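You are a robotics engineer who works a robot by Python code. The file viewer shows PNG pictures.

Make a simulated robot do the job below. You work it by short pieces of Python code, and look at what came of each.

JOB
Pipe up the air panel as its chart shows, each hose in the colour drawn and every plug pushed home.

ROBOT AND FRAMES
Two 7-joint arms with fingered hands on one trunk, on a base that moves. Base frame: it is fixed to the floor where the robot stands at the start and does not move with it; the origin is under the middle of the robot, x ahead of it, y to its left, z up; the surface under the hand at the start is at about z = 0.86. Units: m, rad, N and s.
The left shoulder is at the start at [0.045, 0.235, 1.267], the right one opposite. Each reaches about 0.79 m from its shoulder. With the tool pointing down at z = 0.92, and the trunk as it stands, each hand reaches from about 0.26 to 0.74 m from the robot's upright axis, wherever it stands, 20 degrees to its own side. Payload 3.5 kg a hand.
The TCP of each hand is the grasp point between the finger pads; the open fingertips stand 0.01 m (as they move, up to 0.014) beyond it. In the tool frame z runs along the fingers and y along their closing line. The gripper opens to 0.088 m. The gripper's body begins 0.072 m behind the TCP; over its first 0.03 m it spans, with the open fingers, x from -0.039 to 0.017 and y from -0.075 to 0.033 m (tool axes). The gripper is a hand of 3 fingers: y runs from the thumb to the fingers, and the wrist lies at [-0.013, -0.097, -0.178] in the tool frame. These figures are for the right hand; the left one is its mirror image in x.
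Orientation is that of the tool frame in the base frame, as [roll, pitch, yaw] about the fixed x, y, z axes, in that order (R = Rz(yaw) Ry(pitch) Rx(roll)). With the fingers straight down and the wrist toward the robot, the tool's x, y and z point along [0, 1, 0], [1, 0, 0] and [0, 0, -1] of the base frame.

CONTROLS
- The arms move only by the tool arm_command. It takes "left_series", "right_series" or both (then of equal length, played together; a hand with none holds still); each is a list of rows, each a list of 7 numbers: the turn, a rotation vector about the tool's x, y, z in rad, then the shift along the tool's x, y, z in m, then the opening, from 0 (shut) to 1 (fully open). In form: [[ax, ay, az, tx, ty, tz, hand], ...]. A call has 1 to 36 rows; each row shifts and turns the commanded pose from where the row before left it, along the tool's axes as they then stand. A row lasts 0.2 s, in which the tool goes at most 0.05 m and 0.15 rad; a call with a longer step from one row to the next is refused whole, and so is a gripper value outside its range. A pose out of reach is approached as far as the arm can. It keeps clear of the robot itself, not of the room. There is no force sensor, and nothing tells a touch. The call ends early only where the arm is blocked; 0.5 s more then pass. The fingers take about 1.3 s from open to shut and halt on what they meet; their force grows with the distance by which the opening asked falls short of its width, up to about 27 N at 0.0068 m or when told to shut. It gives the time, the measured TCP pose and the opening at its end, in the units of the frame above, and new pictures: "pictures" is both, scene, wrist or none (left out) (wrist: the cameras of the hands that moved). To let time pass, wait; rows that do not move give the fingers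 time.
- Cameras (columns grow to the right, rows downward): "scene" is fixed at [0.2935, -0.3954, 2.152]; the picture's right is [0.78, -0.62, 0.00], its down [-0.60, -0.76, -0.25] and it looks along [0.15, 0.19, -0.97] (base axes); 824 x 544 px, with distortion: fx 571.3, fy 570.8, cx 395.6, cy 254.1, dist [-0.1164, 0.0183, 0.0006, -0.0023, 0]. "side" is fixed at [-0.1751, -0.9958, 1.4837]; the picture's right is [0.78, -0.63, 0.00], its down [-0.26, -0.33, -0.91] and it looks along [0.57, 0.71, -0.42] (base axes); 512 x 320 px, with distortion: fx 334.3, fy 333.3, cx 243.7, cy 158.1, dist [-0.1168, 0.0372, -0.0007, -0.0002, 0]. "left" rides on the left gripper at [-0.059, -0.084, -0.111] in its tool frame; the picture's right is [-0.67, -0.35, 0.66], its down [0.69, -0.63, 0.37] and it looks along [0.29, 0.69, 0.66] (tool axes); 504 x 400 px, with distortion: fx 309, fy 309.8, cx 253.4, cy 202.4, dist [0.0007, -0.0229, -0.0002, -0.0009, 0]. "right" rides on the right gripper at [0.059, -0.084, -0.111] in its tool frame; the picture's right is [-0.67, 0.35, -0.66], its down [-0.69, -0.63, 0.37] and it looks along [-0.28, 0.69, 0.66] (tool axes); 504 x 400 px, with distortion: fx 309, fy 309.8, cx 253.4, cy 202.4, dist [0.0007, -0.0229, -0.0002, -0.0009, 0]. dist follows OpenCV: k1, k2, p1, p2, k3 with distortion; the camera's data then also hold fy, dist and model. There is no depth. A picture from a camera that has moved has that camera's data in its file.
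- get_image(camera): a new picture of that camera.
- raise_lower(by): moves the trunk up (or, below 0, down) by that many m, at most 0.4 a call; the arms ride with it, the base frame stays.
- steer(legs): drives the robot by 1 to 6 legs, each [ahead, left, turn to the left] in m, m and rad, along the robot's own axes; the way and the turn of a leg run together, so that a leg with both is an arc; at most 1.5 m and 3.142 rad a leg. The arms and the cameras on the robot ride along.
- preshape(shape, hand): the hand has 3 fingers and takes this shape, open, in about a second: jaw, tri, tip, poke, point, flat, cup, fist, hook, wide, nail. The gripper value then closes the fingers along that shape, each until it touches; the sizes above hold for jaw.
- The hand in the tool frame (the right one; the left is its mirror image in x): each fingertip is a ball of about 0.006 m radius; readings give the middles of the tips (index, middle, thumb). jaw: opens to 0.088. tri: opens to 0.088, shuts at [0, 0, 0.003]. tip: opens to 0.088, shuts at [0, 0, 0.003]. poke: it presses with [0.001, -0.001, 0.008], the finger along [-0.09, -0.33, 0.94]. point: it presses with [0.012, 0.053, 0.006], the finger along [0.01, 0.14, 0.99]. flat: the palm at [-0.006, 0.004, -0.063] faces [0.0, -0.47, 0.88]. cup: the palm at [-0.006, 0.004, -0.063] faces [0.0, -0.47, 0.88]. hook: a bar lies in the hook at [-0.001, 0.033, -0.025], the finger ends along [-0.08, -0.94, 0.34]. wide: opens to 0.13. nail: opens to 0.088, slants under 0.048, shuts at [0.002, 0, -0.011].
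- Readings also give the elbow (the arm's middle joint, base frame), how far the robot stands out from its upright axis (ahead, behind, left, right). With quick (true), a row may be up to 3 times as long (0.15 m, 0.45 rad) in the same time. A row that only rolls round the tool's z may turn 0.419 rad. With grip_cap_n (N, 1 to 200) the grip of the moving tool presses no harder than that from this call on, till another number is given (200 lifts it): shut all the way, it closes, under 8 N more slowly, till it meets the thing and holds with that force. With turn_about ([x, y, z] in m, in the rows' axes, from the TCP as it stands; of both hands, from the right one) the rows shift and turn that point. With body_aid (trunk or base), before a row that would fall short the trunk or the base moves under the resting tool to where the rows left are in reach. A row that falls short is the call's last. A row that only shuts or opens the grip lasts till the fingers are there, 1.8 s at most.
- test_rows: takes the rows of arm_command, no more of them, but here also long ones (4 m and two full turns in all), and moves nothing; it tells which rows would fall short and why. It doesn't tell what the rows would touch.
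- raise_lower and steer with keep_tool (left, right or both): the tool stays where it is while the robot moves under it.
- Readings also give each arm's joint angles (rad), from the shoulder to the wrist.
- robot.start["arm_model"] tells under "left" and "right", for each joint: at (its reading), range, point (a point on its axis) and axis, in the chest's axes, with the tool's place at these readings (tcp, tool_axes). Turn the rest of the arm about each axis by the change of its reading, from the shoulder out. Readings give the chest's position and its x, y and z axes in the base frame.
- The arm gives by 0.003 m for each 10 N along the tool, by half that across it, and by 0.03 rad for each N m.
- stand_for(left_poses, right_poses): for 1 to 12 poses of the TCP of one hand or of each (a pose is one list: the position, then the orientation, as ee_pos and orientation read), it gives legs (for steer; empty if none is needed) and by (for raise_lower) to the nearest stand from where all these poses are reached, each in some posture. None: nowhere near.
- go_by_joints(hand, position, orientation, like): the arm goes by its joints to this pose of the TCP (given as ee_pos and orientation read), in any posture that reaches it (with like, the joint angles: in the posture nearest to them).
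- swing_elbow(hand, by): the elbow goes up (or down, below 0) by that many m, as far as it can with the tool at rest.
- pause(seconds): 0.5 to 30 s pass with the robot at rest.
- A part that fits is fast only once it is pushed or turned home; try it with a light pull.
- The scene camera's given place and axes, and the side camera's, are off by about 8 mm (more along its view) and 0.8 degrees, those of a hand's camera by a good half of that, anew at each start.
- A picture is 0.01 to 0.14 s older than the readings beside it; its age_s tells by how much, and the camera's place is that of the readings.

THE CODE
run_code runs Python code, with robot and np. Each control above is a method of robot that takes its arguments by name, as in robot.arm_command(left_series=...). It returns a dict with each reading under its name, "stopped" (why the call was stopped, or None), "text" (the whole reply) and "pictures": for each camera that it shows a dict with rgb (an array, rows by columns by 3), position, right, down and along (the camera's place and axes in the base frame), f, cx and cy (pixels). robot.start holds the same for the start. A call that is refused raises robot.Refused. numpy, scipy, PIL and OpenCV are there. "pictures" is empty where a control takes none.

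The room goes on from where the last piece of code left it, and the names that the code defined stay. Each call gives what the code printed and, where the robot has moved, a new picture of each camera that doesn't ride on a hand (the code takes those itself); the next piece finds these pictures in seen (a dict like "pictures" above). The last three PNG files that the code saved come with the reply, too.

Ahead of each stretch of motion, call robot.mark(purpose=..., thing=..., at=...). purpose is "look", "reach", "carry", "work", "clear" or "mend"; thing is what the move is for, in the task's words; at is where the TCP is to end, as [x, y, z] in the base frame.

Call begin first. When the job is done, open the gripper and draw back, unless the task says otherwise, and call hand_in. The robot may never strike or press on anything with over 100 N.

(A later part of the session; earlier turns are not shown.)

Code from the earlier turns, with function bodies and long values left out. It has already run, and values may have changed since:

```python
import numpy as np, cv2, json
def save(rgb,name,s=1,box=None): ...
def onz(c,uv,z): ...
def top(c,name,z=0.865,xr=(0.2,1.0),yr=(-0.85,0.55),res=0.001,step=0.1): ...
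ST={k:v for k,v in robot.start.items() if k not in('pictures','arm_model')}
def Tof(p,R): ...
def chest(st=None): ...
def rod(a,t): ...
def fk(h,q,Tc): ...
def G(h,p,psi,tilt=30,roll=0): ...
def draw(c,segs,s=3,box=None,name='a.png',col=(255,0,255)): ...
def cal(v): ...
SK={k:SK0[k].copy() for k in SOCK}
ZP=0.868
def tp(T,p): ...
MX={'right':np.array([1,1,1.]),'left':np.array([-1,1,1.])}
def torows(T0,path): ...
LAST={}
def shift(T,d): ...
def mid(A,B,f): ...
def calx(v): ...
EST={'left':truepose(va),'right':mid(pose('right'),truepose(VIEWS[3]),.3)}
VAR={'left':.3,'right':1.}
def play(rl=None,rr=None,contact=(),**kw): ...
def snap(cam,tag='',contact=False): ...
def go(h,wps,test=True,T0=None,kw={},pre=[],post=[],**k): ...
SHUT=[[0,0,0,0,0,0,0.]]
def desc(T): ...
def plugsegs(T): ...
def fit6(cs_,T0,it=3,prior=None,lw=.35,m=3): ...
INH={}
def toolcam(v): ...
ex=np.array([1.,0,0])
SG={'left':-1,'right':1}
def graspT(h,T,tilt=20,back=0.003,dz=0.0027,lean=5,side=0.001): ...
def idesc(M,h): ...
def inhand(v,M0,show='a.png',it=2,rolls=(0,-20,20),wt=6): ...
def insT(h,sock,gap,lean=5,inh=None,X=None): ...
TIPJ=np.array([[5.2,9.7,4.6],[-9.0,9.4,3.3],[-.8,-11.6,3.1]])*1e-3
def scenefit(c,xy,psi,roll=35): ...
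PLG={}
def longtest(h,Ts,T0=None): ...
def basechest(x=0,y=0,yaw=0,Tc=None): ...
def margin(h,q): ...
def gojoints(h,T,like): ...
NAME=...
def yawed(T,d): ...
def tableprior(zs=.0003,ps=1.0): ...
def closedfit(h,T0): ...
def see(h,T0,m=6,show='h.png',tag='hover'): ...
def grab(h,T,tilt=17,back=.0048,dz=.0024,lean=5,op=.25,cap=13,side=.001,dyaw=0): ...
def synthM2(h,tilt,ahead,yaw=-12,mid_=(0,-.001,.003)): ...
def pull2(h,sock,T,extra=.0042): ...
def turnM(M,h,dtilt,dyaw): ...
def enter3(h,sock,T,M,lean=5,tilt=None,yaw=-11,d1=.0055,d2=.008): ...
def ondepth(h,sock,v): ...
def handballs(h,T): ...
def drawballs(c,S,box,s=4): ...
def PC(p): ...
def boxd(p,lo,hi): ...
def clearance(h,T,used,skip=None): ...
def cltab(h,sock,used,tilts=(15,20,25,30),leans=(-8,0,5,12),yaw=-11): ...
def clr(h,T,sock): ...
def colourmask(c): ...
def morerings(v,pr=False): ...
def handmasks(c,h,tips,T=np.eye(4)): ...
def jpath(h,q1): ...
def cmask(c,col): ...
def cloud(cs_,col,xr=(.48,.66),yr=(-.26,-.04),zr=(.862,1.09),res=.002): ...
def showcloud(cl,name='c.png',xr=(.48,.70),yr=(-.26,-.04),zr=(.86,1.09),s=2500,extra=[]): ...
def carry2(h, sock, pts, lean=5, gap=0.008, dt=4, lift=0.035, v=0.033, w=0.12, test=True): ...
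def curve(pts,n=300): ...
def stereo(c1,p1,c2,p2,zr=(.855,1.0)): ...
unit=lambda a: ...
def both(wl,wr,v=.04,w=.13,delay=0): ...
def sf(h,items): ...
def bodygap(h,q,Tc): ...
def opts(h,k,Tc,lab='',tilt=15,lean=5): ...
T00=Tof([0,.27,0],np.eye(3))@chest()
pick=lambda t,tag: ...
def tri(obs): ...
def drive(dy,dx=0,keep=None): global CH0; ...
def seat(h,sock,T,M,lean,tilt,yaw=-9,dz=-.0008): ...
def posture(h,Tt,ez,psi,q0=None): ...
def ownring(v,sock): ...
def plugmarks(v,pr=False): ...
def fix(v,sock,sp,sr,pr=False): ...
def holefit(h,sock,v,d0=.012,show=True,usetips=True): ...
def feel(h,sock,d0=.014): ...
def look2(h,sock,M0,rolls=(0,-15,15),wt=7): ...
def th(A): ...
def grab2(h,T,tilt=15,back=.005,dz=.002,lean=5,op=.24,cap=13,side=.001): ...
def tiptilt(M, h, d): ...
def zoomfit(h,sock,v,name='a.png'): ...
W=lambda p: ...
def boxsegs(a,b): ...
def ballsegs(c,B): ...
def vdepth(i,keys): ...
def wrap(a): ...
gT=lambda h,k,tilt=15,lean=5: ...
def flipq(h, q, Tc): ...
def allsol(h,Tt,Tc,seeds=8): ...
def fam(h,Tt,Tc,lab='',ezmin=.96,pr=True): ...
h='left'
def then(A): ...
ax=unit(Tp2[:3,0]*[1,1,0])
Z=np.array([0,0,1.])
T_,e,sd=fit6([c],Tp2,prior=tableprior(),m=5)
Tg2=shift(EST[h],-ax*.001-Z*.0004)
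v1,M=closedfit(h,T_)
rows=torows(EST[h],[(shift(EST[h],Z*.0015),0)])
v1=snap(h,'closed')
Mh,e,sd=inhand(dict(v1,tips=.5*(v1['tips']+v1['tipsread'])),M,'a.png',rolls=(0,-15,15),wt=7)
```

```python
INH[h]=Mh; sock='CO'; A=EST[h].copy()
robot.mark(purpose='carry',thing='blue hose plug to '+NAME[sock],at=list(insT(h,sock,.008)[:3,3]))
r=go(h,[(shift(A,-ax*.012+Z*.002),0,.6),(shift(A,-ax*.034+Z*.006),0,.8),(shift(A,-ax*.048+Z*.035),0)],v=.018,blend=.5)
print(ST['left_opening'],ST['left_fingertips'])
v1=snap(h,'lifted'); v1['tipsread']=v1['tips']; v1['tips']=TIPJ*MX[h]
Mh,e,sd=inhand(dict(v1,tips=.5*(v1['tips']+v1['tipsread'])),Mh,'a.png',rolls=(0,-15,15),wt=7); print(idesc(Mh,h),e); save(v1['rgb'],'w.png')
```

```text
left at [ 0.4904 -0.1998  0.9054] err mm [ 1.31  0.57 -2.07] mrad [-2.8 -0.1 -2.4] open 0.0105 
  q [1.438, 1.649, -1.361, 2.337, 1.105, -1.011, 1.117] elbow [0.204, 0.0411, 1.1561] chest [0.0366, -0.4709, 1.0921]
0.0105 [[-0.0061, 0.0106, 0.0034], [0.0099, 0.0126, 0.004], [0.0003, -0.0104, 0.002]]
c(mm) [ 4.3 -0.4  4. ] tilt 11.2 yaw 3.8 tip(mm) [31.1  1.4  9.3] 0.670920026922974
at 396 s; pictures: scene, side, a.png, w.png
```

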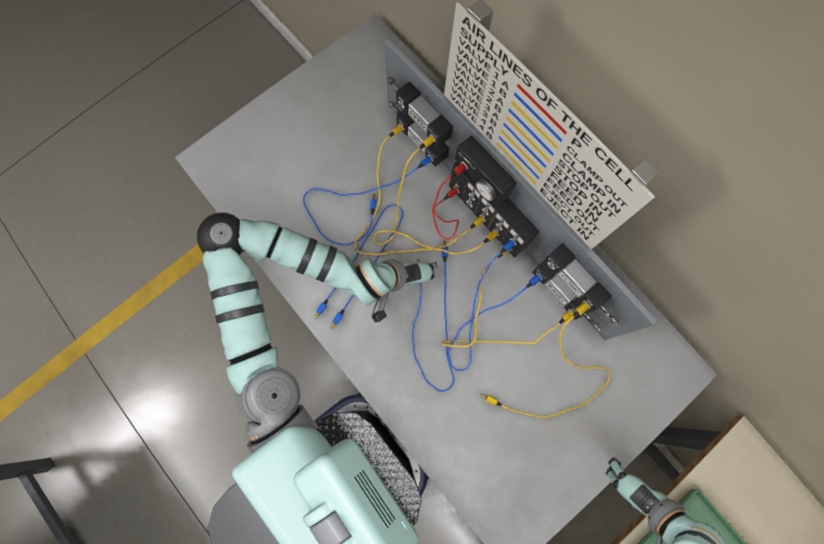

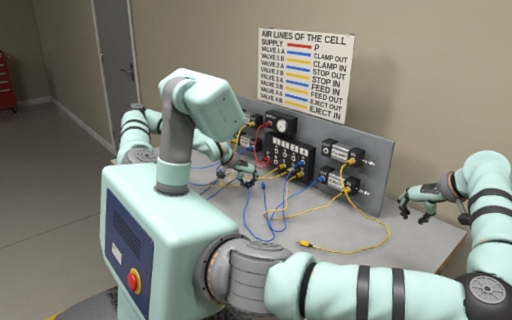

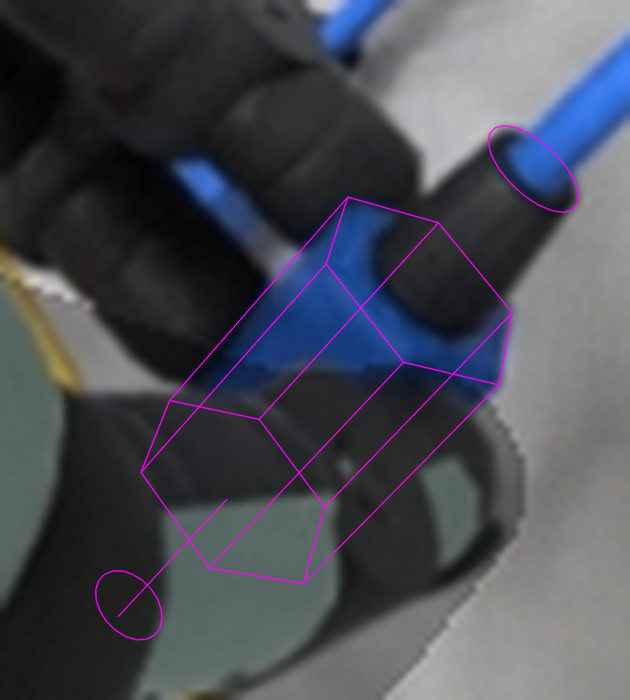

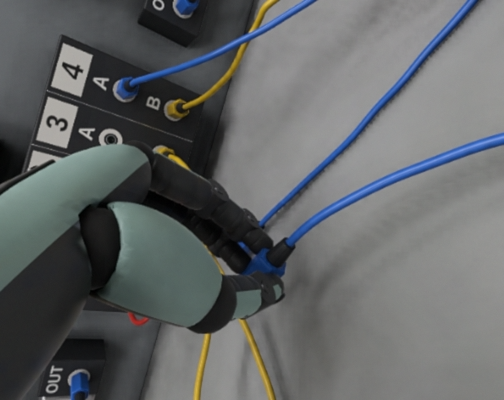

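```python
INH[h]=Mh
pts=[(.25,np.array([.495,-.235,.985]),.9),(.75,np.array([.55,-.335,1.04]),1),(1,lambda p:p+[-.035,0.003,.0],.7)]
Mx=carry2(h,sock,pts,lean=5,dt=0,lift=0)
v,T,M=look2(h,sock,INH[h]); print(ST['left_opening'])
```

```text
clear: [['plugs', '136'], ['plugs', '113'], ['cyl', '60'], ['cyl', '25']]
left at [ 0.6454 -0.3776  1.0479] err mm [ 0.69 -1.37 -1.01] mrad [ 0.1 -0.4  2.3] open 0.0083 
  q [1.782, 0.892, -1.131, 1.152, 2.449, -1.382, -0.51] elbow [0.3705, -0.1154, 1.1491] chest [0.0381, -0.4722, 1.0896]
loc left ['CO', 'EO'] tcp shift mm [-0.2   0.68 -0.79] rot [-0.   1.1  0.4] max px 0.76
in hand c(mm) [ 4.4 -0.9  5.3] tilt 8.8 yaw 1.1 tip(mm) [31.4 -0.4  9.5] e 0.98 tips [[-9.4, -11.4, 0.3], [4.2, -10.7, 3.8], [-4.4, 10.2, 1.2]] c [ 0.6501 -0.3762  1.044 ] yaw 4.7 pitch 2.2 roll 29.9 
CO: tip depth -7.8 right -1.6 up -1.6 mm | axis right -3.1 up 2.1 deg
0.0083
at 400 s; pictures: scene, side, a.png, w.png
```

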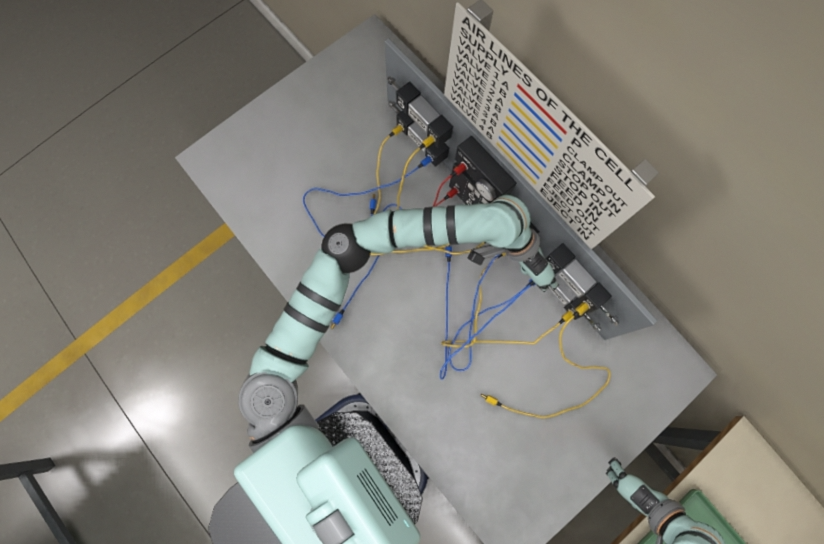

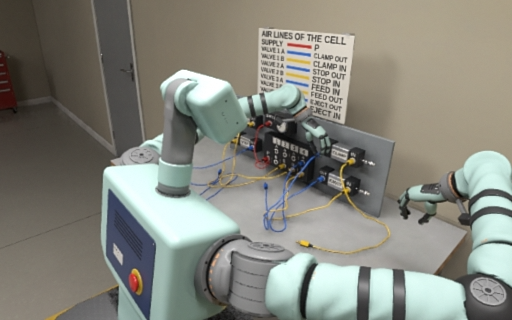

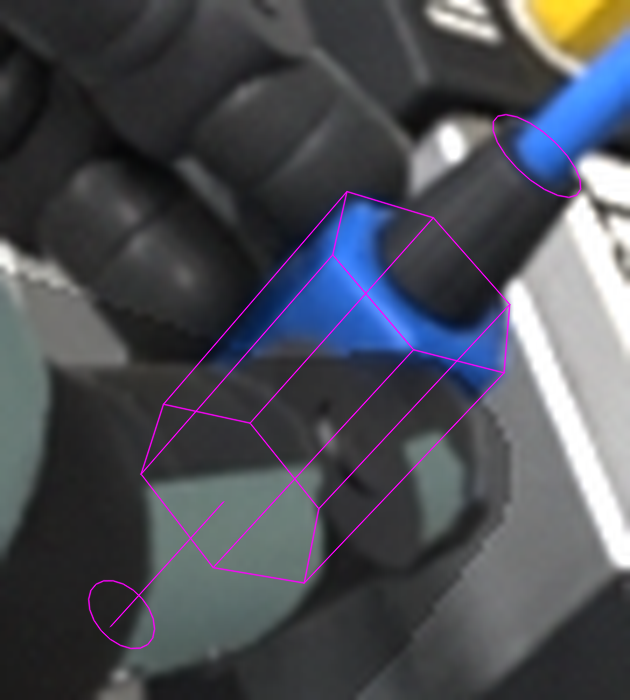

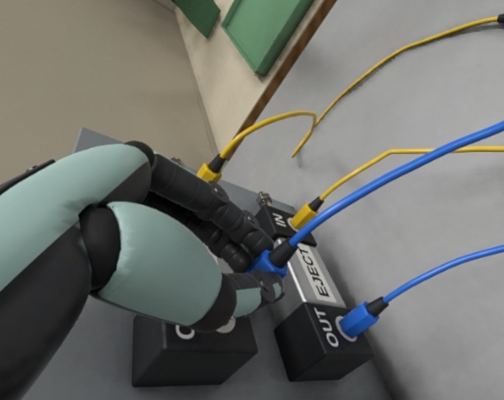

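```python
v,T,M,d=enter3(h,sock,T,M,lean=5,tilt=11,yaw=-7,d1=.0065,d2=.009); print(ST['left_opening']); save(v['rgb'],'w.png')
```

```text
aim c(mm) [ 4.3 -1.5  5.5] tilt 11.0 yaw -7.0 tip(mm) [30.9 -4.9 10.6]
loc left ['EI', 'EO'] tcp shift mm [0.4  0.24 0.19] rot [ 0.  -0.6  0.4] max px 0.11
hand vs command: depth -0.1 right -0.2 up 1.2 mm [ 1.2 -4.5 -1.5]
CO in bore: depth 8.4 axis right 8.7 up -1.2 deg | centre right -2.9 up 0.1 mm | e 0.99
c(mm) [ 3.6 -4.3  6.1] tilt 13.2 yaw 1.5 tip(mm) [30.2 -3.6 12.4] | tips (along,right,up) [[-9.3, 5.1, 1.5], [3.7, 7.5, 5.2], [-3.6, 0.4, 3.5]] TCP to face 23.8
0.0
at 402 s; pictures: scene, side, a.png, w.png
```

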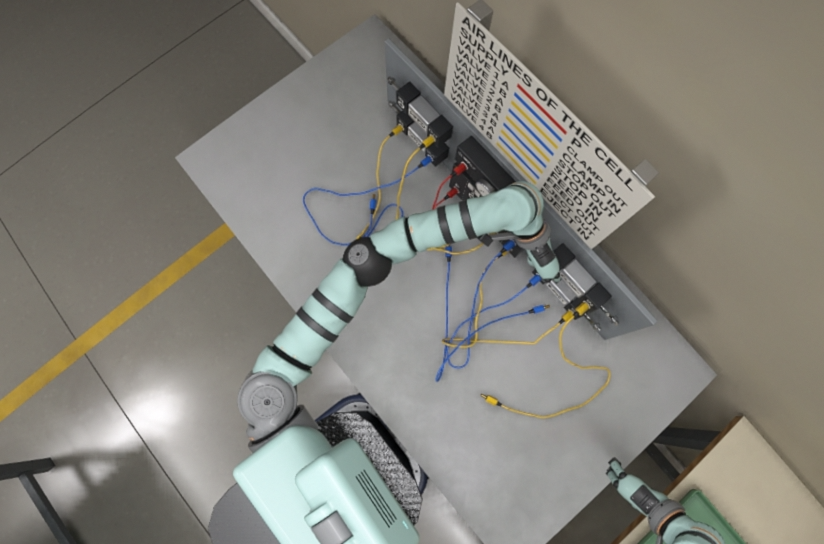

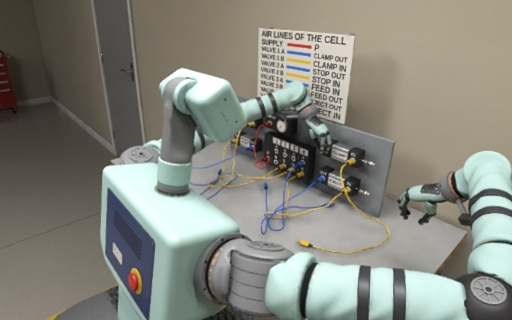

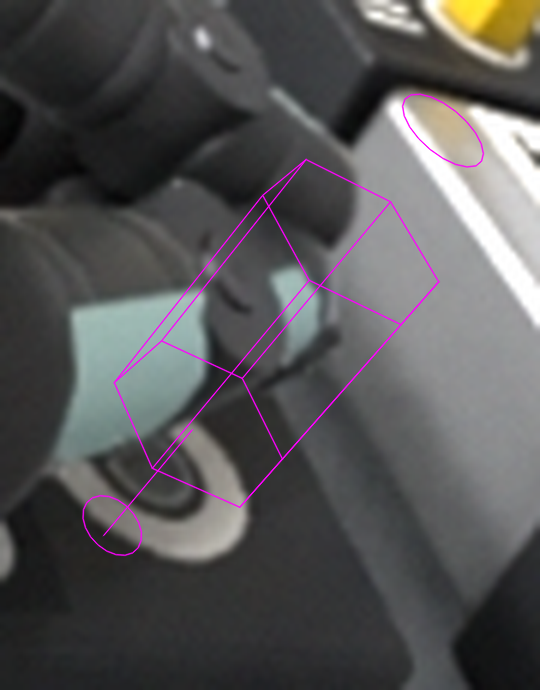

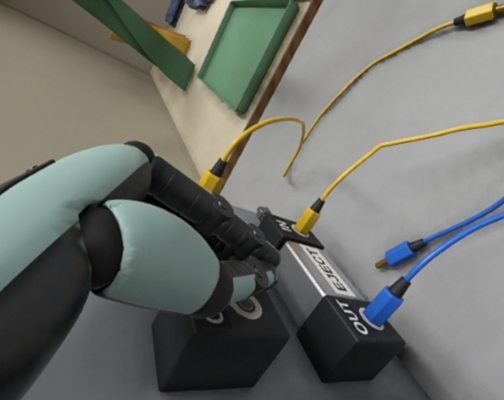

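```python
cs=cal(snap('scene')); top(cs,'t.png',.868,(.3,.75),(-.7,-.05),res=.0005,step=.05)
p=np.ravel(onz(cs,np.array([[536,309.5]]),ZP)); PLG['bC2'],e=scenefit(cs,p[:2],-20); print(desc(PLG['bC2']),e)
c=calx(v); c['occ'],_=handmasks(toolcam(v),h,v['tipsread']); res=[]
for ro in(0,20,40):
    T_,e,sd=fit6([c,cs],PLG['bC2']@Tof([0,0,0],rod(ex,np.radians(ro))),prior=tableprior(),m=4); res.append((e,T_)); print(desc(T_),e)
Tp=min(res,key=lambda t:t[0])[1]; draw(c,plugsegs(Tp),3,(250,100,504,400),'a.png')
for hh in('left','right'):
    for tl in(15,):
        for ln in(5,10,0):
            Tg=graspT(hh,Tp,tl,.005,.002,ln); print(hh,tl,ln,clr(hh,Tg,None),'| up:',[clr(hh,shift(Tg,[-dx,0,dz]),None).split(' ')[:2] for dx,dz in((0,.03),(0,.06),(.03,.06),(.03,.1))])
```

```text
c [ 0.656  -0.4281  0.8685] yaw -22.3 pitch 0.0 roll 35.0 tip [ 0.6813 -0.4385  0.8685] 0.39831779857731253
c [ 0.6569 -0.43    0.8686] yaw -22.4 pitch -0.0 roll 31.6 tip [ 0.6821 -0.4404  0.8686] 0.5930584209627132
c [ 0.6569 -0.43    0.8686] yaw -22.4 pitch -0.0 roll 31.6 tip [ 0.6821 -0.4404  0.8686] 0.593059444159465
c [ 0.6569 -0.43    0.8686] yaw -22.4 pitch 0.0 roll 31.7 tip [ 0.6821 -0.4404  0.8686] 0.5938679851057743
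left 15 5 valves -20 plugs -7 cyl -6 | up: [['cyl', '-8'], ['cyl', '-8'], ['cyl', '19'], ['cyl', '27']]
left 15 10 valves -30 plugs -12 cyl -6 | up: [['valves', '-15'], ['cyl', '-10'], ['cyl', '19'], ['cyl', '22']]
left 15 0 cyl -10 valves -5 plugs -1 | up: [['cyl', '-10'], ['cyl', '-6'], ['cyl', '21'], ['cyl', '32']]
right 15 5 plugs 11 cyl 15 back 51 | up: [['plugs', '8'], ['plugs', '2'], ['plugs', '31'], ['plugs', '32']]
right 15 10 plugs 8 cyl 17 back 52 | up: [['plugs', '13'], ['plugs', '6'], ['plugs', '33'], ['plugs', '31']]
right 15 0 plugs 10 cyl 13 back 49 | up: [['plugs', '4'], ['plugs', '1'], ['plugs', '28'], ['plugs', '34']]
at 402 s; pictures: t.png, a.png
```

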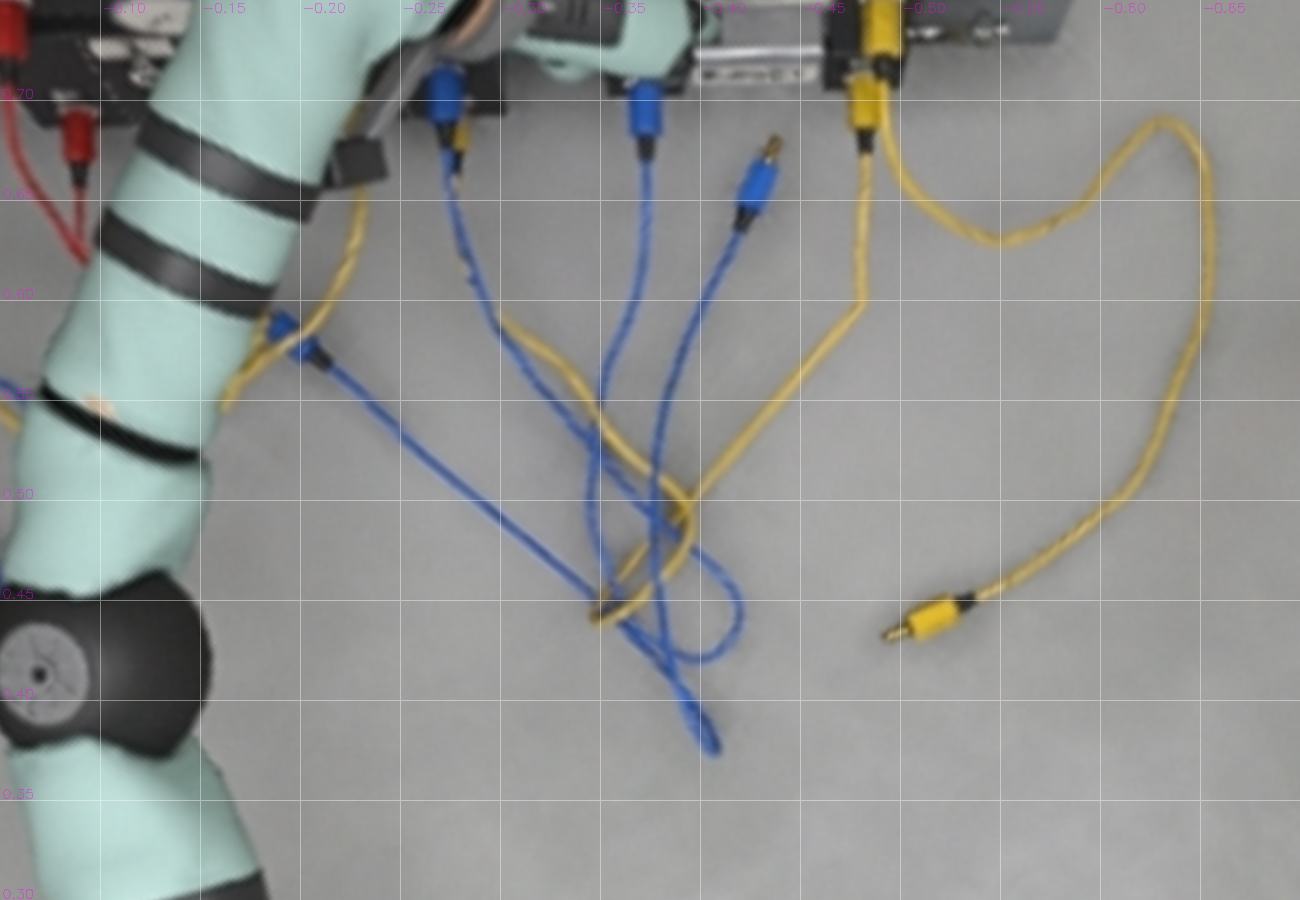

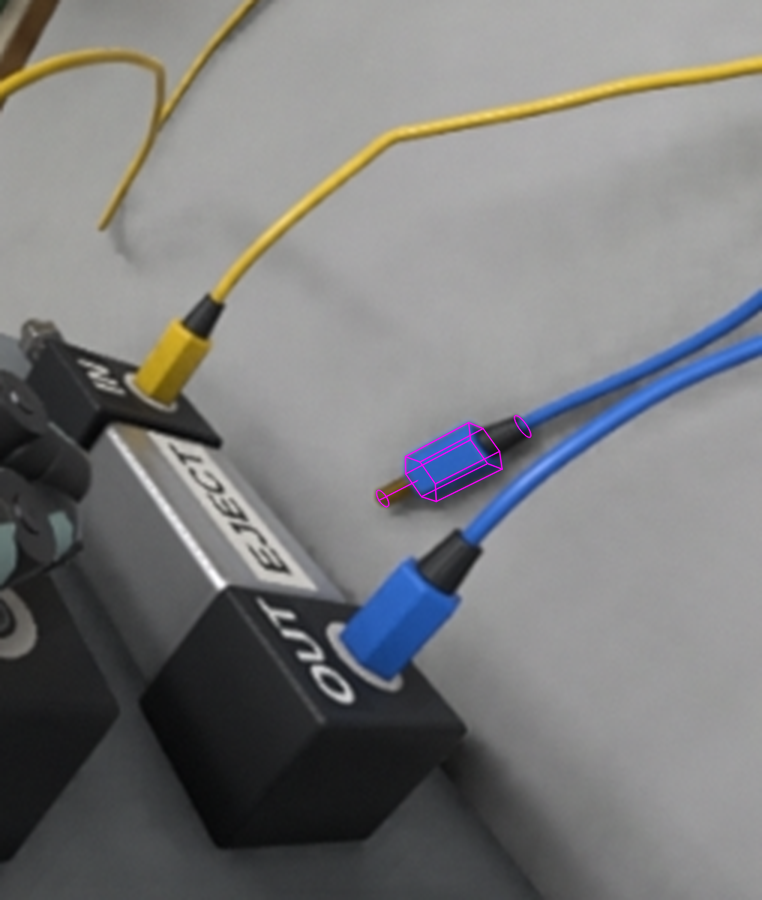

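```python
h='left'
for dy in(10,15,20):
    for tl in(15,19):
        for ln in(0,3,5):
            Tg=graspT(h,yawed(Tp,dy),tl,.005,.002,ln); print(dy,tl,ln,clr(h,Tg,None),'| up:',[clr(h,shift(Tg,[-dx,0,dz]),None).split(' ')[:2] for dx,dz in((.005,.02),(.015,.04),(.03,.06),(.03,.1))])
print(SK['EO'],SK['EI'])
```

```text
10 15 0 plugs 1 cyl 4 valves 9 | up: [['plugs', '5'], ['plugs', '15'], ['plugs', '28'], ['plugs', '33']]
10 15 3 plugs -3 valves 2 cyl 5 | up: [['plugs', '1'], ['plugs', '13'], ['plugs', '27'], ['plugs', '35']]
10 15 5 plugs -6 valves -1 cyl 7 | up: [['plugs', '-1'], ['plugs', '11'], ['plugs', '26'], ['plugs', '35']]
10 19 0 plugs 2 cyl 15 valves 17 | up: [['plugs', '6'], ['plugs', '16'], ['plugs', '29'], ['plugs', '38']]
10 19 3 plugs -2 valves 12 cyl 16 | up: [['plugs', '3'], ['plugs', '14'], ['plugs', '28'], ['plugs', '38']]
10 19 5 plugs -5 valves 9 cyl 16 | up: [['plugs', '1'], ['plugs', '12'], ['plugs', '27'], ['plugs', '38']]
15 15 0 plugs 2 cyl 11 valves 17 | up: [['plugs', '7'], ['plugs', '17'], ['plugs', '30'], ['plugs', '32']]
15 15 3 plugs -2 valves 11 cyl 12 | up: [['plugs', '4'], ['plugs', '15'], ['plugs', '29'], ['plugs', '33']]
15 15 5 plugs -4 valves 8 cyl 14 | up: [['plugs', '2'], ['plugs', '13'], ['plugs', '28'], ['plugs', '33']]
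15 19 0 plugs 4 cyl 22 valves 26 | up: [['plugs', '8'], ['plugs', '18'], ['plugs', '31'], ['plugs', '35']]
15 19 3 plugs 0 valves 22 cyl 22 | up: [['plugs', '6'], ['plugs', '16'], ['plugs', '30'], ['plugs', '36']]
15 19 5 plugs -2 valves 19 cyl 21 | up: [['plugs', '4'], ['plugs', '15'], ['plugs', '29'], ['plugs', '36']]
20 15 0 plugs 4 cyl 17 valves 26 | up: [['plugs', '7'], ['plugs', '16'], ['plugs', '29'], ['plugs', '30']]
20 15 3 plugs 0 cyl 19 valves 21 | up: [['plugs', '6'], ['plugs', '17'], ['plugs', '30'], ['plugs', '31']]
20 15 5 plugs -2 valves 18 cyl 18 | up: [['plugs', '5'], ['plugs', '16'], ['plugs', '30'], ['plugs', '31']]
20 19 0 plugs 6 cyl 26 valves 35 | up: [['plugs', '8'], ['plugs', '18'], ['plugs', '30'], ['plugs', '33']]
20 19 3 plugs 3 cyl 26 valves 32 | up: [['plugs', '9'], ['plugs', '19'], ['plugs', '31'], ['plugs', '34']]
20 19 5 plugs 0 cyl 25 valves 30 | up: [['plugs', '7'], ['plugs', '18'], ['plugs', '31'], ['plugs', '34']]
[ 0.685  -0.3746  0.941 ] [ 0.688  -0.4785  0.941 ]
at 402 s; pictures: none, as the robot has not moved
```

```python
PLG['bC2']=Tp; hr='right'
fam(hr,gT(hr,'bC2'),chest(),'bC2'); fam(hr,insT(hr,'CO',-.022,5,synthM2(hr,15,.003,-10)),chest(),'CO')
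Tf=G(hr,np.array([.52,-.60,1.09]),-22,15,SG[hr]*5); rs=fam(hr,Tf,chest(),'flip target')
q0=np.array(ST['right_joint angles']); q1=rs[1][1]
for f in np.linspace(0,1,11):
    Tq,pts,_=fk(hr,q0*(1-f)+q1*f,chest()); print('%.1f'%f,np.round(Tq[:3,3],3),'wrist',np.round(pts[5],3),'cam',np.round(tp(Tq,[.059,-.084,-.111]),3))
```

```text
bC2 right   [-1] 0.95 [1.77, 0.54, -1.6, 1.18, 1.78, -0.61, -0.05] elb [0.4, -0.73, 1.11]  [+1] 0.48 [1.42, 0.43, -0.93, 1.17, -2.31, 1.09, 2.52] elb [0.39, -0.73, 1.01]
CO right none
flip target right   [-1] 0.61 [1.28, 0.73, -0.16, 1.91, 2.06, -2.2, 0.58] elb [0.36, -0.84, 1.03]  [+1] 0.57 [1.35, 0.95, -0.36, 1.91, -2.29, 1.86, 2.4] elb [0.34, -0.88, 1.07]
0.0 [ 0.519 -0.76   1.053] wrist [ 0.499 -0.877  1.217] cam [ 0.448 -0.866  1.134]
0.1 [ 0.587 -0.761  1.059] wrist [ 0.502 -0.851  1.219] cam [ 0.469 -0.821  1.131]
0.2 [ 0.649 -0.751  1.103] wrist [ 0.502 -0.826  1.222] cam [ 0.504 -0.778  1.136]
0.3 [ 0.68  -0.722  1.178] wrist [ 0.5   -0.803  1.225] cam [ 0.531 -0.737  1.158]
0.4 [ 0.665 -0.67   1.253] wrist [ 0.497 -0.781  1.229] cam [ 0.532 -0.699  1.187]
0.5 [ 0.609 -0.608  1.295] wrist [ 0.491 -0.761  1.233] cam [ 0.507 -0.668  1.202]
0.6 [ 0.54  -0.553  1.283] wrist [ 0.484 -0.743  1.237] cam [ 0.472 -0.655  1.194]
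0.7 [ 0.492 -0.525  1.227] wrist [ 0.476 -0.727  1.242] cam [ 0.445 -0.659  1.177]
0.8 [ 0.481 -0.53   1.16 ] wrist [ 0.467 -0.713  1.247] cam [ 0.428 -0.671  1.166]
0.9 [ 0.498 -0.56   1.111] wrist [ 0.457 -0.701  1.251] cam [ 0.413 -0.672  1.168]
1.0 [ 0.52 -0.6   1.09] wrist [ 0.447 -0.691  1.256] cam [ 0.406 -0.653  1.174]
at 402 s; pictures: none, as the robot has not moved
```

```python
for by in(-.26,-.22):
    Tc=basechest(0,by,0,T00)
    fam(hr,gT(hr,'bC2'),Tc,'bC2 %.2f'%by); fam(hr,gT(hr,'bC1'),Tc,'bC1 %.2f'%by)
    fam(hr,insT(hr,'1A',-.024,5,synthM2(hr,27,.003,-10)),Tc,'1A %.2f'%by); fam(hr,insT(hr,'1B',-.024,5,synthM2(hr,22,.003,-10)),Tc,'1B %.2f'%by)
Tf=G(hr,np.array([.53,-.72,1.08]),-15,15,SG[hr]*5); rs=fam(hr,Tf,chest(),'flip target')
o=[(q,e) for q,e in allsol(hr,Tf,chest()) if q[5]>0 and margin(hr,q)>.3]
for q,e in sorted(o,key=lambda t:t[1][2])[::2]: print(np.round(q,2),np.round(e,2))
```

```text
bC2 -0.26 right   [-1] 1.13 [1.08, 0.76, -0.52, 1.39, 1.65, -1.32, -0.35] elb [0.33, -0.64, 0.97]  [+1] 0.84 [1.73, 1.05, -1.73, 1.4, -1.12, 0.53, 2.14] elb [0.35, -0.66, 1.14]
bC1 -0.26 right   [-1] 0.43 [1.6, 0.13, -0.75, 0.46, 2.38, -1.94, -1.3] elb [0.39, -0.42, 1.05]  [+1] 0.44 [1.76, 0.21, -1.54, 0.47, -1.11, 1.72, 0.58] elb [0.39, -0.42, 1.08]
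1A -0.26 right   [-1] 0.68 [1.76, 0.29, -1.06, 0.71, 2.14, -1.11, -0.99] elb [0.4, -0.45, 1.1]  [+1] 0.68 [1.94, 0.34, -1.59, 0.72, -0.92, 0.9, 1.47] elb [0.39, -0.44, 1.14]
1B -0.26 right   [-1] 0.44 [1.77, 0.18, -1.14, 0.47, 2.34, -1.15, -1.13] elb [0.39, -0.41, 1.09]  [+1] 0.44 [1.87, 0.21, -1.6, 0.47, -0.88, 1.05, 1.32] elb [0.39, -0.41, 1.11]
bC2 -0.22 right   [-1] 1.15 [1.02, 0.76, -0.38, 1.36, 1.69, -1.42, -0.43] elb [0.32, -0.61, 0.96]  [+1] 0.96 [1.63, 1.12, -1.6, 1.38, -1.14, 0.63, 2.01] elb [0.33, -0.64, 1.12]
bC1 -0.22 right   [-1] 0.59 [1.47, 0.21, -0.56, 0.69, 2.27, -2.08, -1.15] elb [0.39, -0.42, 1.01]  [+1] 0.66 [1.74, 0.38, -1.53, 0.7, -1.1, 1.65, 0.63] elb [0.4, -0.43, 1.08]
1A -0.22 right   [-1] 0.80 [1.67, 0.4, -0.95, 0.88, 2.05, -1.17, -0.92] elb [0.4, -0.45, 1.08]  [+1] 0.85 [1.91, 0.48, -1.56, 0.88, -0.96, 0.88, 1.49] elb [0.4, -0.45, 1.15]
1B -0.22 right   [-1] 0.68 [1.64, 0.32, -0.96, 0.71, 2.12, -1.22, -1.01] elb [0.4, -0.42, 1.07]  [+1] 0.68 [1.85, 0.39, -1.59, 0.72, -0.91, 0.98, 1.38] elb [0.4, -0.43, 1.12]
flip target right   [-1] 0.57 [1.11, 1.05, -0.06, 1.75, 2.3, -2.03, 0.09] elb [0.3, -0.92, 1.04]  [+1] 0.76 [1.13, 1.15, -0.16, 1.75, -2.04, 1.88, 1.94] elb [0.29, -0.94, 1.06]
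[ 1.12  0.86  0.1   1.75 -2.54  2.34  1.68] [ 0.32 -0.89  1.01]
[ 1.11  0.9   0.06  1.75 -2.46  2.26  1.73] [ 0.32 -0.9   1.01]
[ 1.11  0.96  0.01  1.75 -2.35  2.16  1.8 ] [ 0.31 -0.91  1.02]
[ 1.11  1.02 -0.04  1.75 -2.24  2.07  1.85] [ 0.3  -0.92  1.03]
[ 1.12  1.08 -0.1   1.75 -2.14  1.97  1.9 ] [ 0.29 -0.93  1.05]
[ 1.13  1.15 -0.16  1.75 -2.04  1.88  1.94] [ 0.29 -0.94  1.06]
[ 1.17  1.27 -0.3   1.75 -1.86  1.7   2.  ] [ 0.27 -0.95  1.08]
[ 1.24  1.37 -0.47  1.76 -1.69  1.55  2.03] [ 0.26 -0.96  1.11]
[ 1.29  1.42 -0.56  1.76 -1.62  1.49  2.03] [ 0.25 -0.96  1.12]
[ 1.41  1.49 -0.75  1.77 -1.49  1.38  2.03] [ 0.24 -0.97  1.15]
[ 1.55  1.54 -0.95  1.78 -1.39  1.29  2.02] [ 0.23 -0.97  1.17]
[ 1.71  1.58 -1.16  1.78 -1.3   1.22  2.  ] [ 0.23 -0.96  1.19]
[ 1.87  1.59 -1.36  1.78 -1.22  1.16  1.98] [ 0.22 -0.96  1.2 ]
[ 2.04  1.6  -1.57  1.79 -1.15  1.1   1.95] [ 0.22 -0.96  1.21]
[ 2.2   1.59 -1.78  1.78 -1.07  1.05  1.92] [ 0.21 -0.95  1.23]
[ 2.36  1.58 -1.98  1.78 -0.98  1.01  1.88] [ 0.21 -0.95  1.24]
[ 2.51  1.55 -2.18  1.78 -0.88  0.96  1.82] [ 0.21 -0.94  1.26]
at 402 s; pictures: none, as the robot has not moved
```

```python
h='left'; EST[h]=T; VAR[h]=.5
L1=G(h,np.array([.53,-.26,1.085]),0,15,SG[h]*5)
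robot.mark(purpose='clear',thing='CLAMP OUT port',at=list(L1[:3,3]))
go(h,[(shift(EST[h],[-.035,.005,.015]),.15,.7),(L1,.24)],v=.04)
robot.mark(purpose='mend',thing='fallen blue hose plug',at=list(graspT(hr,Tp,14,.0054,.002,5)[:3,3]))
r=gojoints(hr,Tf,[1.41,1.49,-.75,1.77,-1.49,1.38,2.03])
```

```text
left at [ 0.5283 -0.258   1.085 ] err mm [-1.7  2.   0. ] mrad [ 1.7 -1.2  0.1] open 0.0211 
  q [1.522, 1.388, -0.824, 1.688, 2.592, -1.491, -0.497] elbow [0.274, 0.0035, 1.1497] chest [0.0367, -0.47, 1.0925]
right at [ 0.53   -0.7212  1.0794] err mm [ 0.  -1.2 -0.6] mrad [-0.5  4.1  0.1] open 0.022 
  q [1.429, 1.501, -0.754, 1.773, -1.485, 1.382, 2.033] elbow [0.24, -0.9684, 1.1494] chest [0.0387, -0.4703, 1.09]
at 409 s; pictures: scene, side
```

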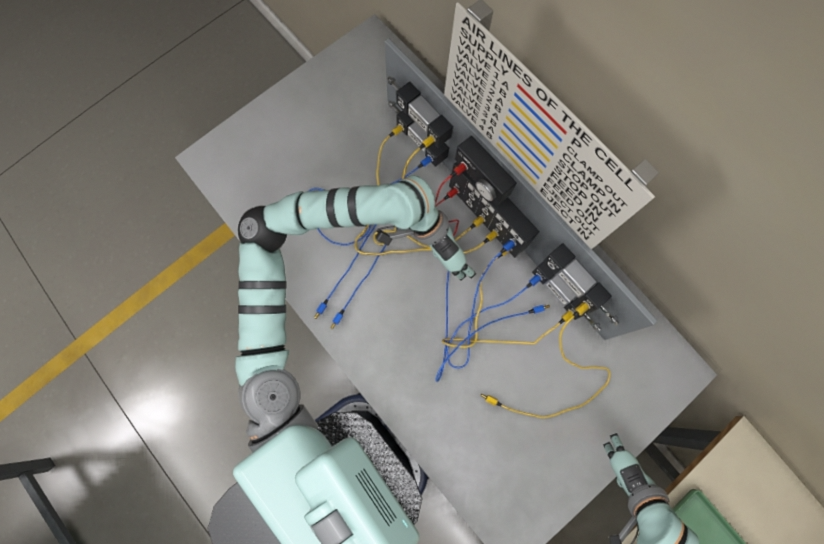

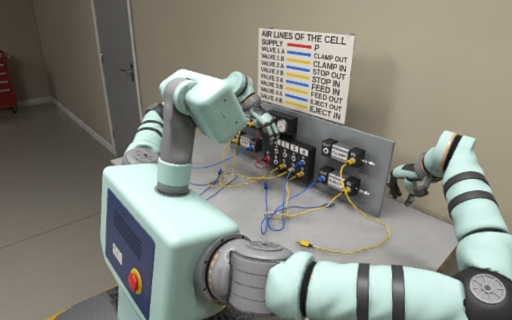

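```python
drive(.254)
h='right'; v=snap(h,'x'); save(cv2.resize(v['rgb'],None,fx=2,fy=2,interpolation=cv2.INTER_CUBIC),'w.png')
cs=cal(snap('scene')); print(EST[h][:3,3])
```

```text
None [0.0022, -0.2132, -0.002]
[ 0.5302 -0.4635  1.08  ]
at 411 s; pictures: scene, side, w.png
```

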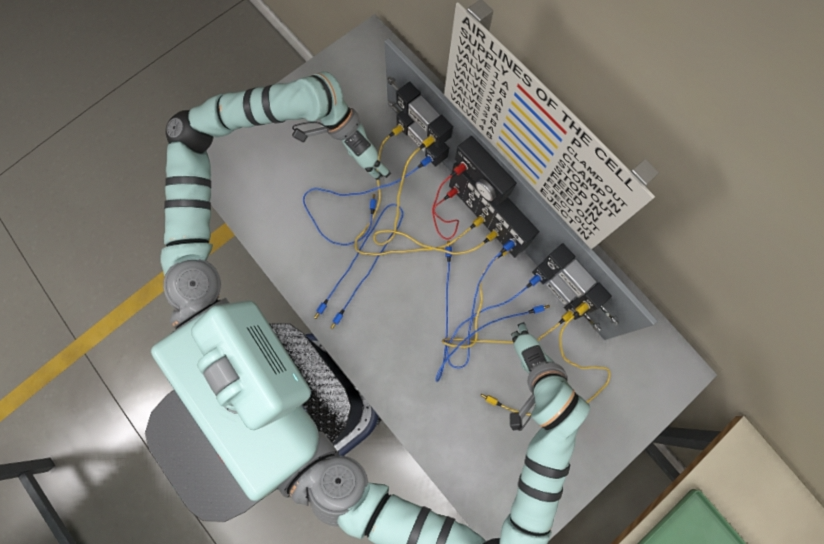

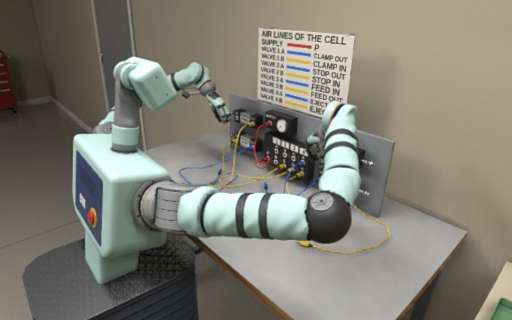

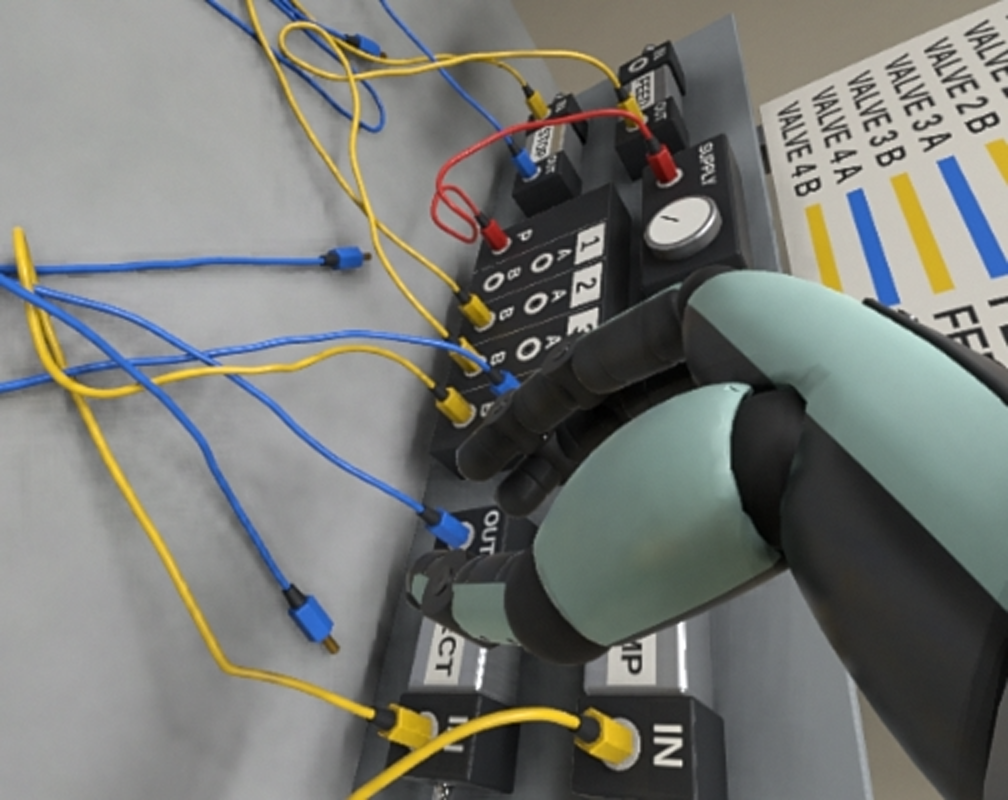

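```python
Tt=fix(v,None,.003,.006); EST[h]=Tt; VAR[h]=.3; c=calx(v)
draw(cs,[],8,(490,265,630,400),'s1.png')
def hosemask(c,col):
    r=np.asarray(c['rgb'],float)
    return {'y':(r[...,0]-r[...,2]>35)&(r[...,1]-r[...,2]>25),'b':(r[...,2]-r[...,0]>35),'r':(r[...,0]-r[...,1]>35)&(r[...,0]-r[...,2]>30)}[col]
```

```text
loc right ['1A', '1B', '2A', '3A', 'FI'] tcp shift mm [ 1.03  0.87 -0.35] rot [-0.9  0.4 -1. ] max px 0.04
at 411 s; pictures: s1.png
```

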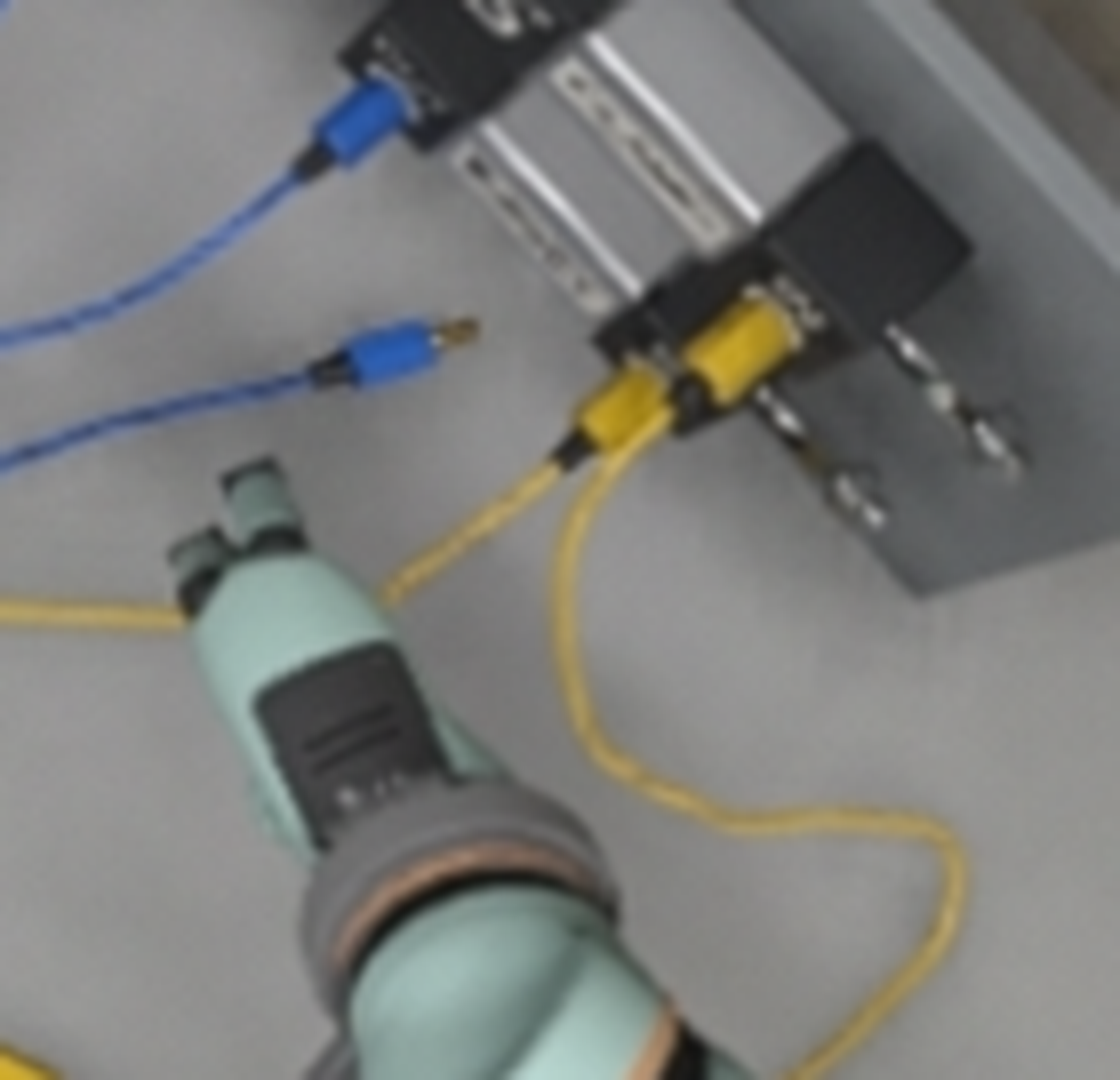

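```python
R2=lambda P:[(x/2-.25,y/2-.25) for x,y in P]; S8=lambda P:[(490+x/8-.44,265+y/8-.44) for x,y in P]
HO={}
HO['EI']=stereo(c,R2([(375,715),(300,688),(232,668),(190,595),(140,510)]),cs,S8([(555,465),(470,535),(390,597),(330,624),(150,620),(0,610),(-150,600)]),zr=(.86,1.06))
HO['CI']=stereo(c,R2([(580,722),(530,714),(470,728),(410,760),(352,798)]),cs,S8([(680,405),(600,485),(565,570),(570,680),(610,760),(730,822)]),zr=(.9,1.06))
HO['EO']=stereo(c,R2([(420,508),(370,480),(320,450),(270,408)]),cs,S8([(300,175),(200,255),(110,308),(0,340),(-150,380)]),zr=(.86,1.0))
for k,X in HO.items(): print(k); print(np.round(X,3))
def hosegap(h,T,HO=HO):
    o={}
    for k,X in HO.items():
        C=curve(X[:,:3],60); o[k]=min(np.linalg.norm(C-p,axis=1).min()-r-.002 for p,r in handballs(h,T))
    return ' '.join('%s %.0f'%(k,x*1e3) for k,x in o.items())
T_,e,sd=fit6([c,cs],Tp,prior=tableprior(),m=4); print(desc(T_),e); PLG['bC2']=T_
Tg=graspT(h,T_,14,.0054,.002,5,.0003)
for d3 in([0,0,0],[-.005,.002,.018],[-.02,.008,.04],[-.05,.015,.08],[-.08,.01,.14]): Tx=shift(Tg,d3); print(d3,clr(h,Tx,None),'|',hosegap(h,Tx))
```

```text
EI
[[ 0.652 -0.479  0.943  1.092]
 [ 0.616 -0.478  0.93   0.014]
 [ 0.593 -0.476  0.912  0.121]
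 [ 0.561 -0.458  0.914  0.108]
 [ 0.535 -0.429  0.892  0.082]]
CI
[[ 0.654 -0.479  1.046  0.021]
 [ 0.638 -0.48   1.033  0.033]
 [ 0.613 -0.49   1.026  0.017]
 [ 0.606 -0.502  1.009  0.084]
 [ 0.605 -0.515  0.989  0.091]]
EO
[[ 0.649 -0.374  0.939  0.08 ]
 [ 0.616 -0.374  0.931  0.065]
 [ 0.589 -0.369  0.918  0.086]
 [ 0.563 -0.356  0.901  0.037]]
c [ 0.6566 -0.4292  0.8685] yaw -22.3 pitch 0.1 roll 41.3 tip [ 0.6819 -0.4396  0.8686] 0.45469358645107205
[0, 0, 0] plugs 11 cyl 15 back 52 | EI 3 CI -28 EO 18
[-0.005, 0.002, 0.018] plugs 8 cyl 20 back 56 | EI 9 CI -21 EO 10
[-0.02, 0.008, 0.04] plugs 14 cyl 35 back 71 | EI 24 CI -5 EO 13
[-0.05, 0.015, 0.08] plugs 37 cyl 66 back 101 | EI 51 CI 33 EO 26
[-0.08, 0.01, 0.14] plugs 89 cyl 95 back 131 | EI 88 CI 65 EO 84
at 411 s; pictures: none, as the robot has not moved
```

```python
LAST['thing']='blue hose plug'
robot.mark(purpose='mend',thing='fallen blue hose plug',at=list(Tg[:3,3]))
B1=mid(EST[h],Tg,.7); B1[:3,3]=Tg[:3,3]+[-.075,.005,.115]
print(longtest(h,[B1,shift(Tg,[-.018,.005,.036]),Tg]))
go(h,[(B1,.24),(shift(Tg,[-.018,.005,.036]),.24,.6)],v=.035)
v,Tp,e=see(h,PLG['bC2'])
```

```text
every row is in reach
right at [ 0.6331 -0.4229  0.9082] err mm [-0.62 -0.98  1.67] mrad [-5.4  0.6  4.5] open 0.022 
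  q [1.283, 1.121, -0.927, 1.504, -1.73, 1.051, 2.155] elbow [0.3133, -0.6604, 1.0611] chest [0.038, -0.2145, 1.0905]
loc right ['2A'] tcp shift mm [-0.1   0.03 -0.16] rot [-0.3  0.2  0.2] max px 0.01
plug c [ 0.6561 -0.4296  0.8685] yaw -22.2 pitch -0.0 roll 38.7 tip [ 0.6814 -0.4399  0.8685] e 0.54 moved 0.6 mm
at 413 s; pictures: scene, side, h.png
```

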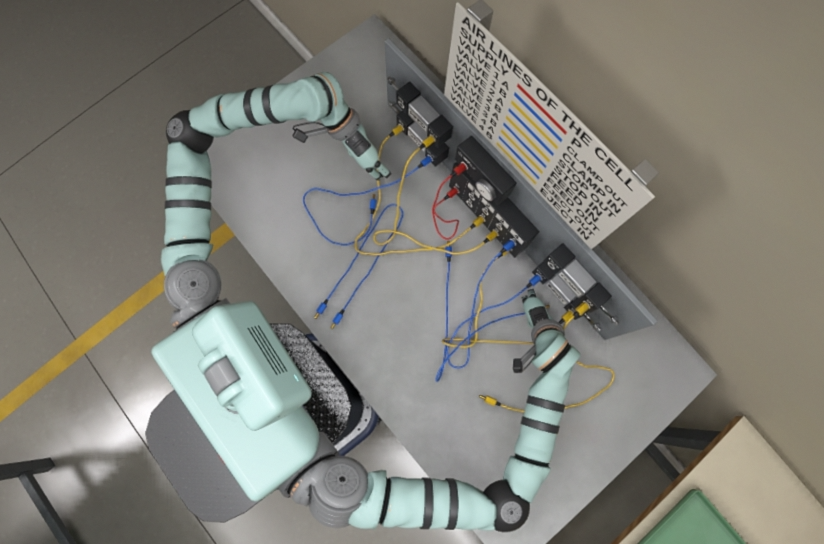

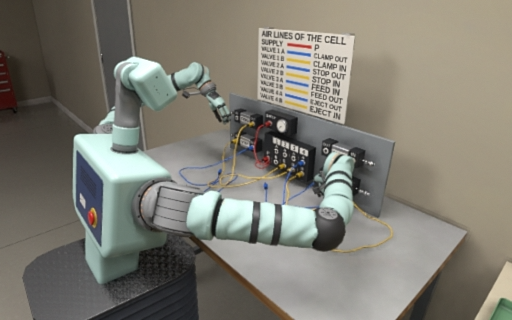

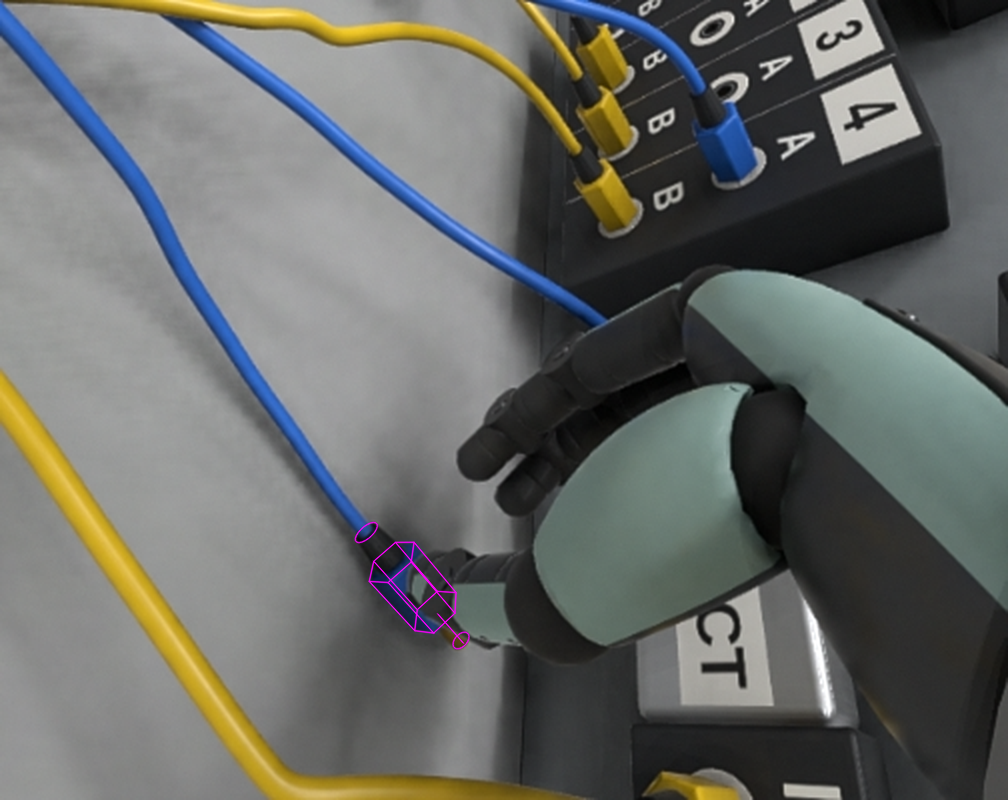

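```python
v['tipsread']=v['tips']; v4=dict(v); fix(v4,'4A',.001,.0025)
for k in('4A','4B','3B'): ondepth(h,k,v4)
out=grab(h,Tp,tilt=14,back=.0054,dz=.002,lean=5,op=.24,cap=13,side=.0003); print(ST['right_opening'])
```

```text
loc right ['2A', '4A', '3B', '4B'] tcp shift mm [-0.06  0.37 -0.04] rot [-0.8  0.3 -0.2] max px 0.97
4A depth on axis 14.53
4B depth on axis 14.65
3B depth on axis 14.93
right at [ 0.6508 -0.4272  0.8717] err mm [-0.45  0.05  1.17] mrad [ 4.3 -1.5 -6.7] open 0.0221 
  q [1.246, 1.047, -0.934, 1.386, -1.71, 1.004, 2.077] elbow [0.3185, -0.6458, 1.0445] chest [0.0379, -0.2145, 1.0906]
closed c(mm) [-4.8 -2.2  3.2] tilt 13.9 yaw 0.5 tip(mm) [-31.4  -2.    9.8] e 0.66 tips [[-9.3, 12.3, -2.7], [4.2, 11.5, 2.0], [-4.0, -9.2, -1.7]] c [ 0.6552 -0.4314  0.8685] yaw -21.9 pitch 0.1 roll 37.9 
[[0.005, 0.0096, 0.0034], [-0.0098, 0.01, 0.003], [-0.0017, -0.012, 0.0017]]
0.0107
at 416 s; pictures: scene, side, a.png
```

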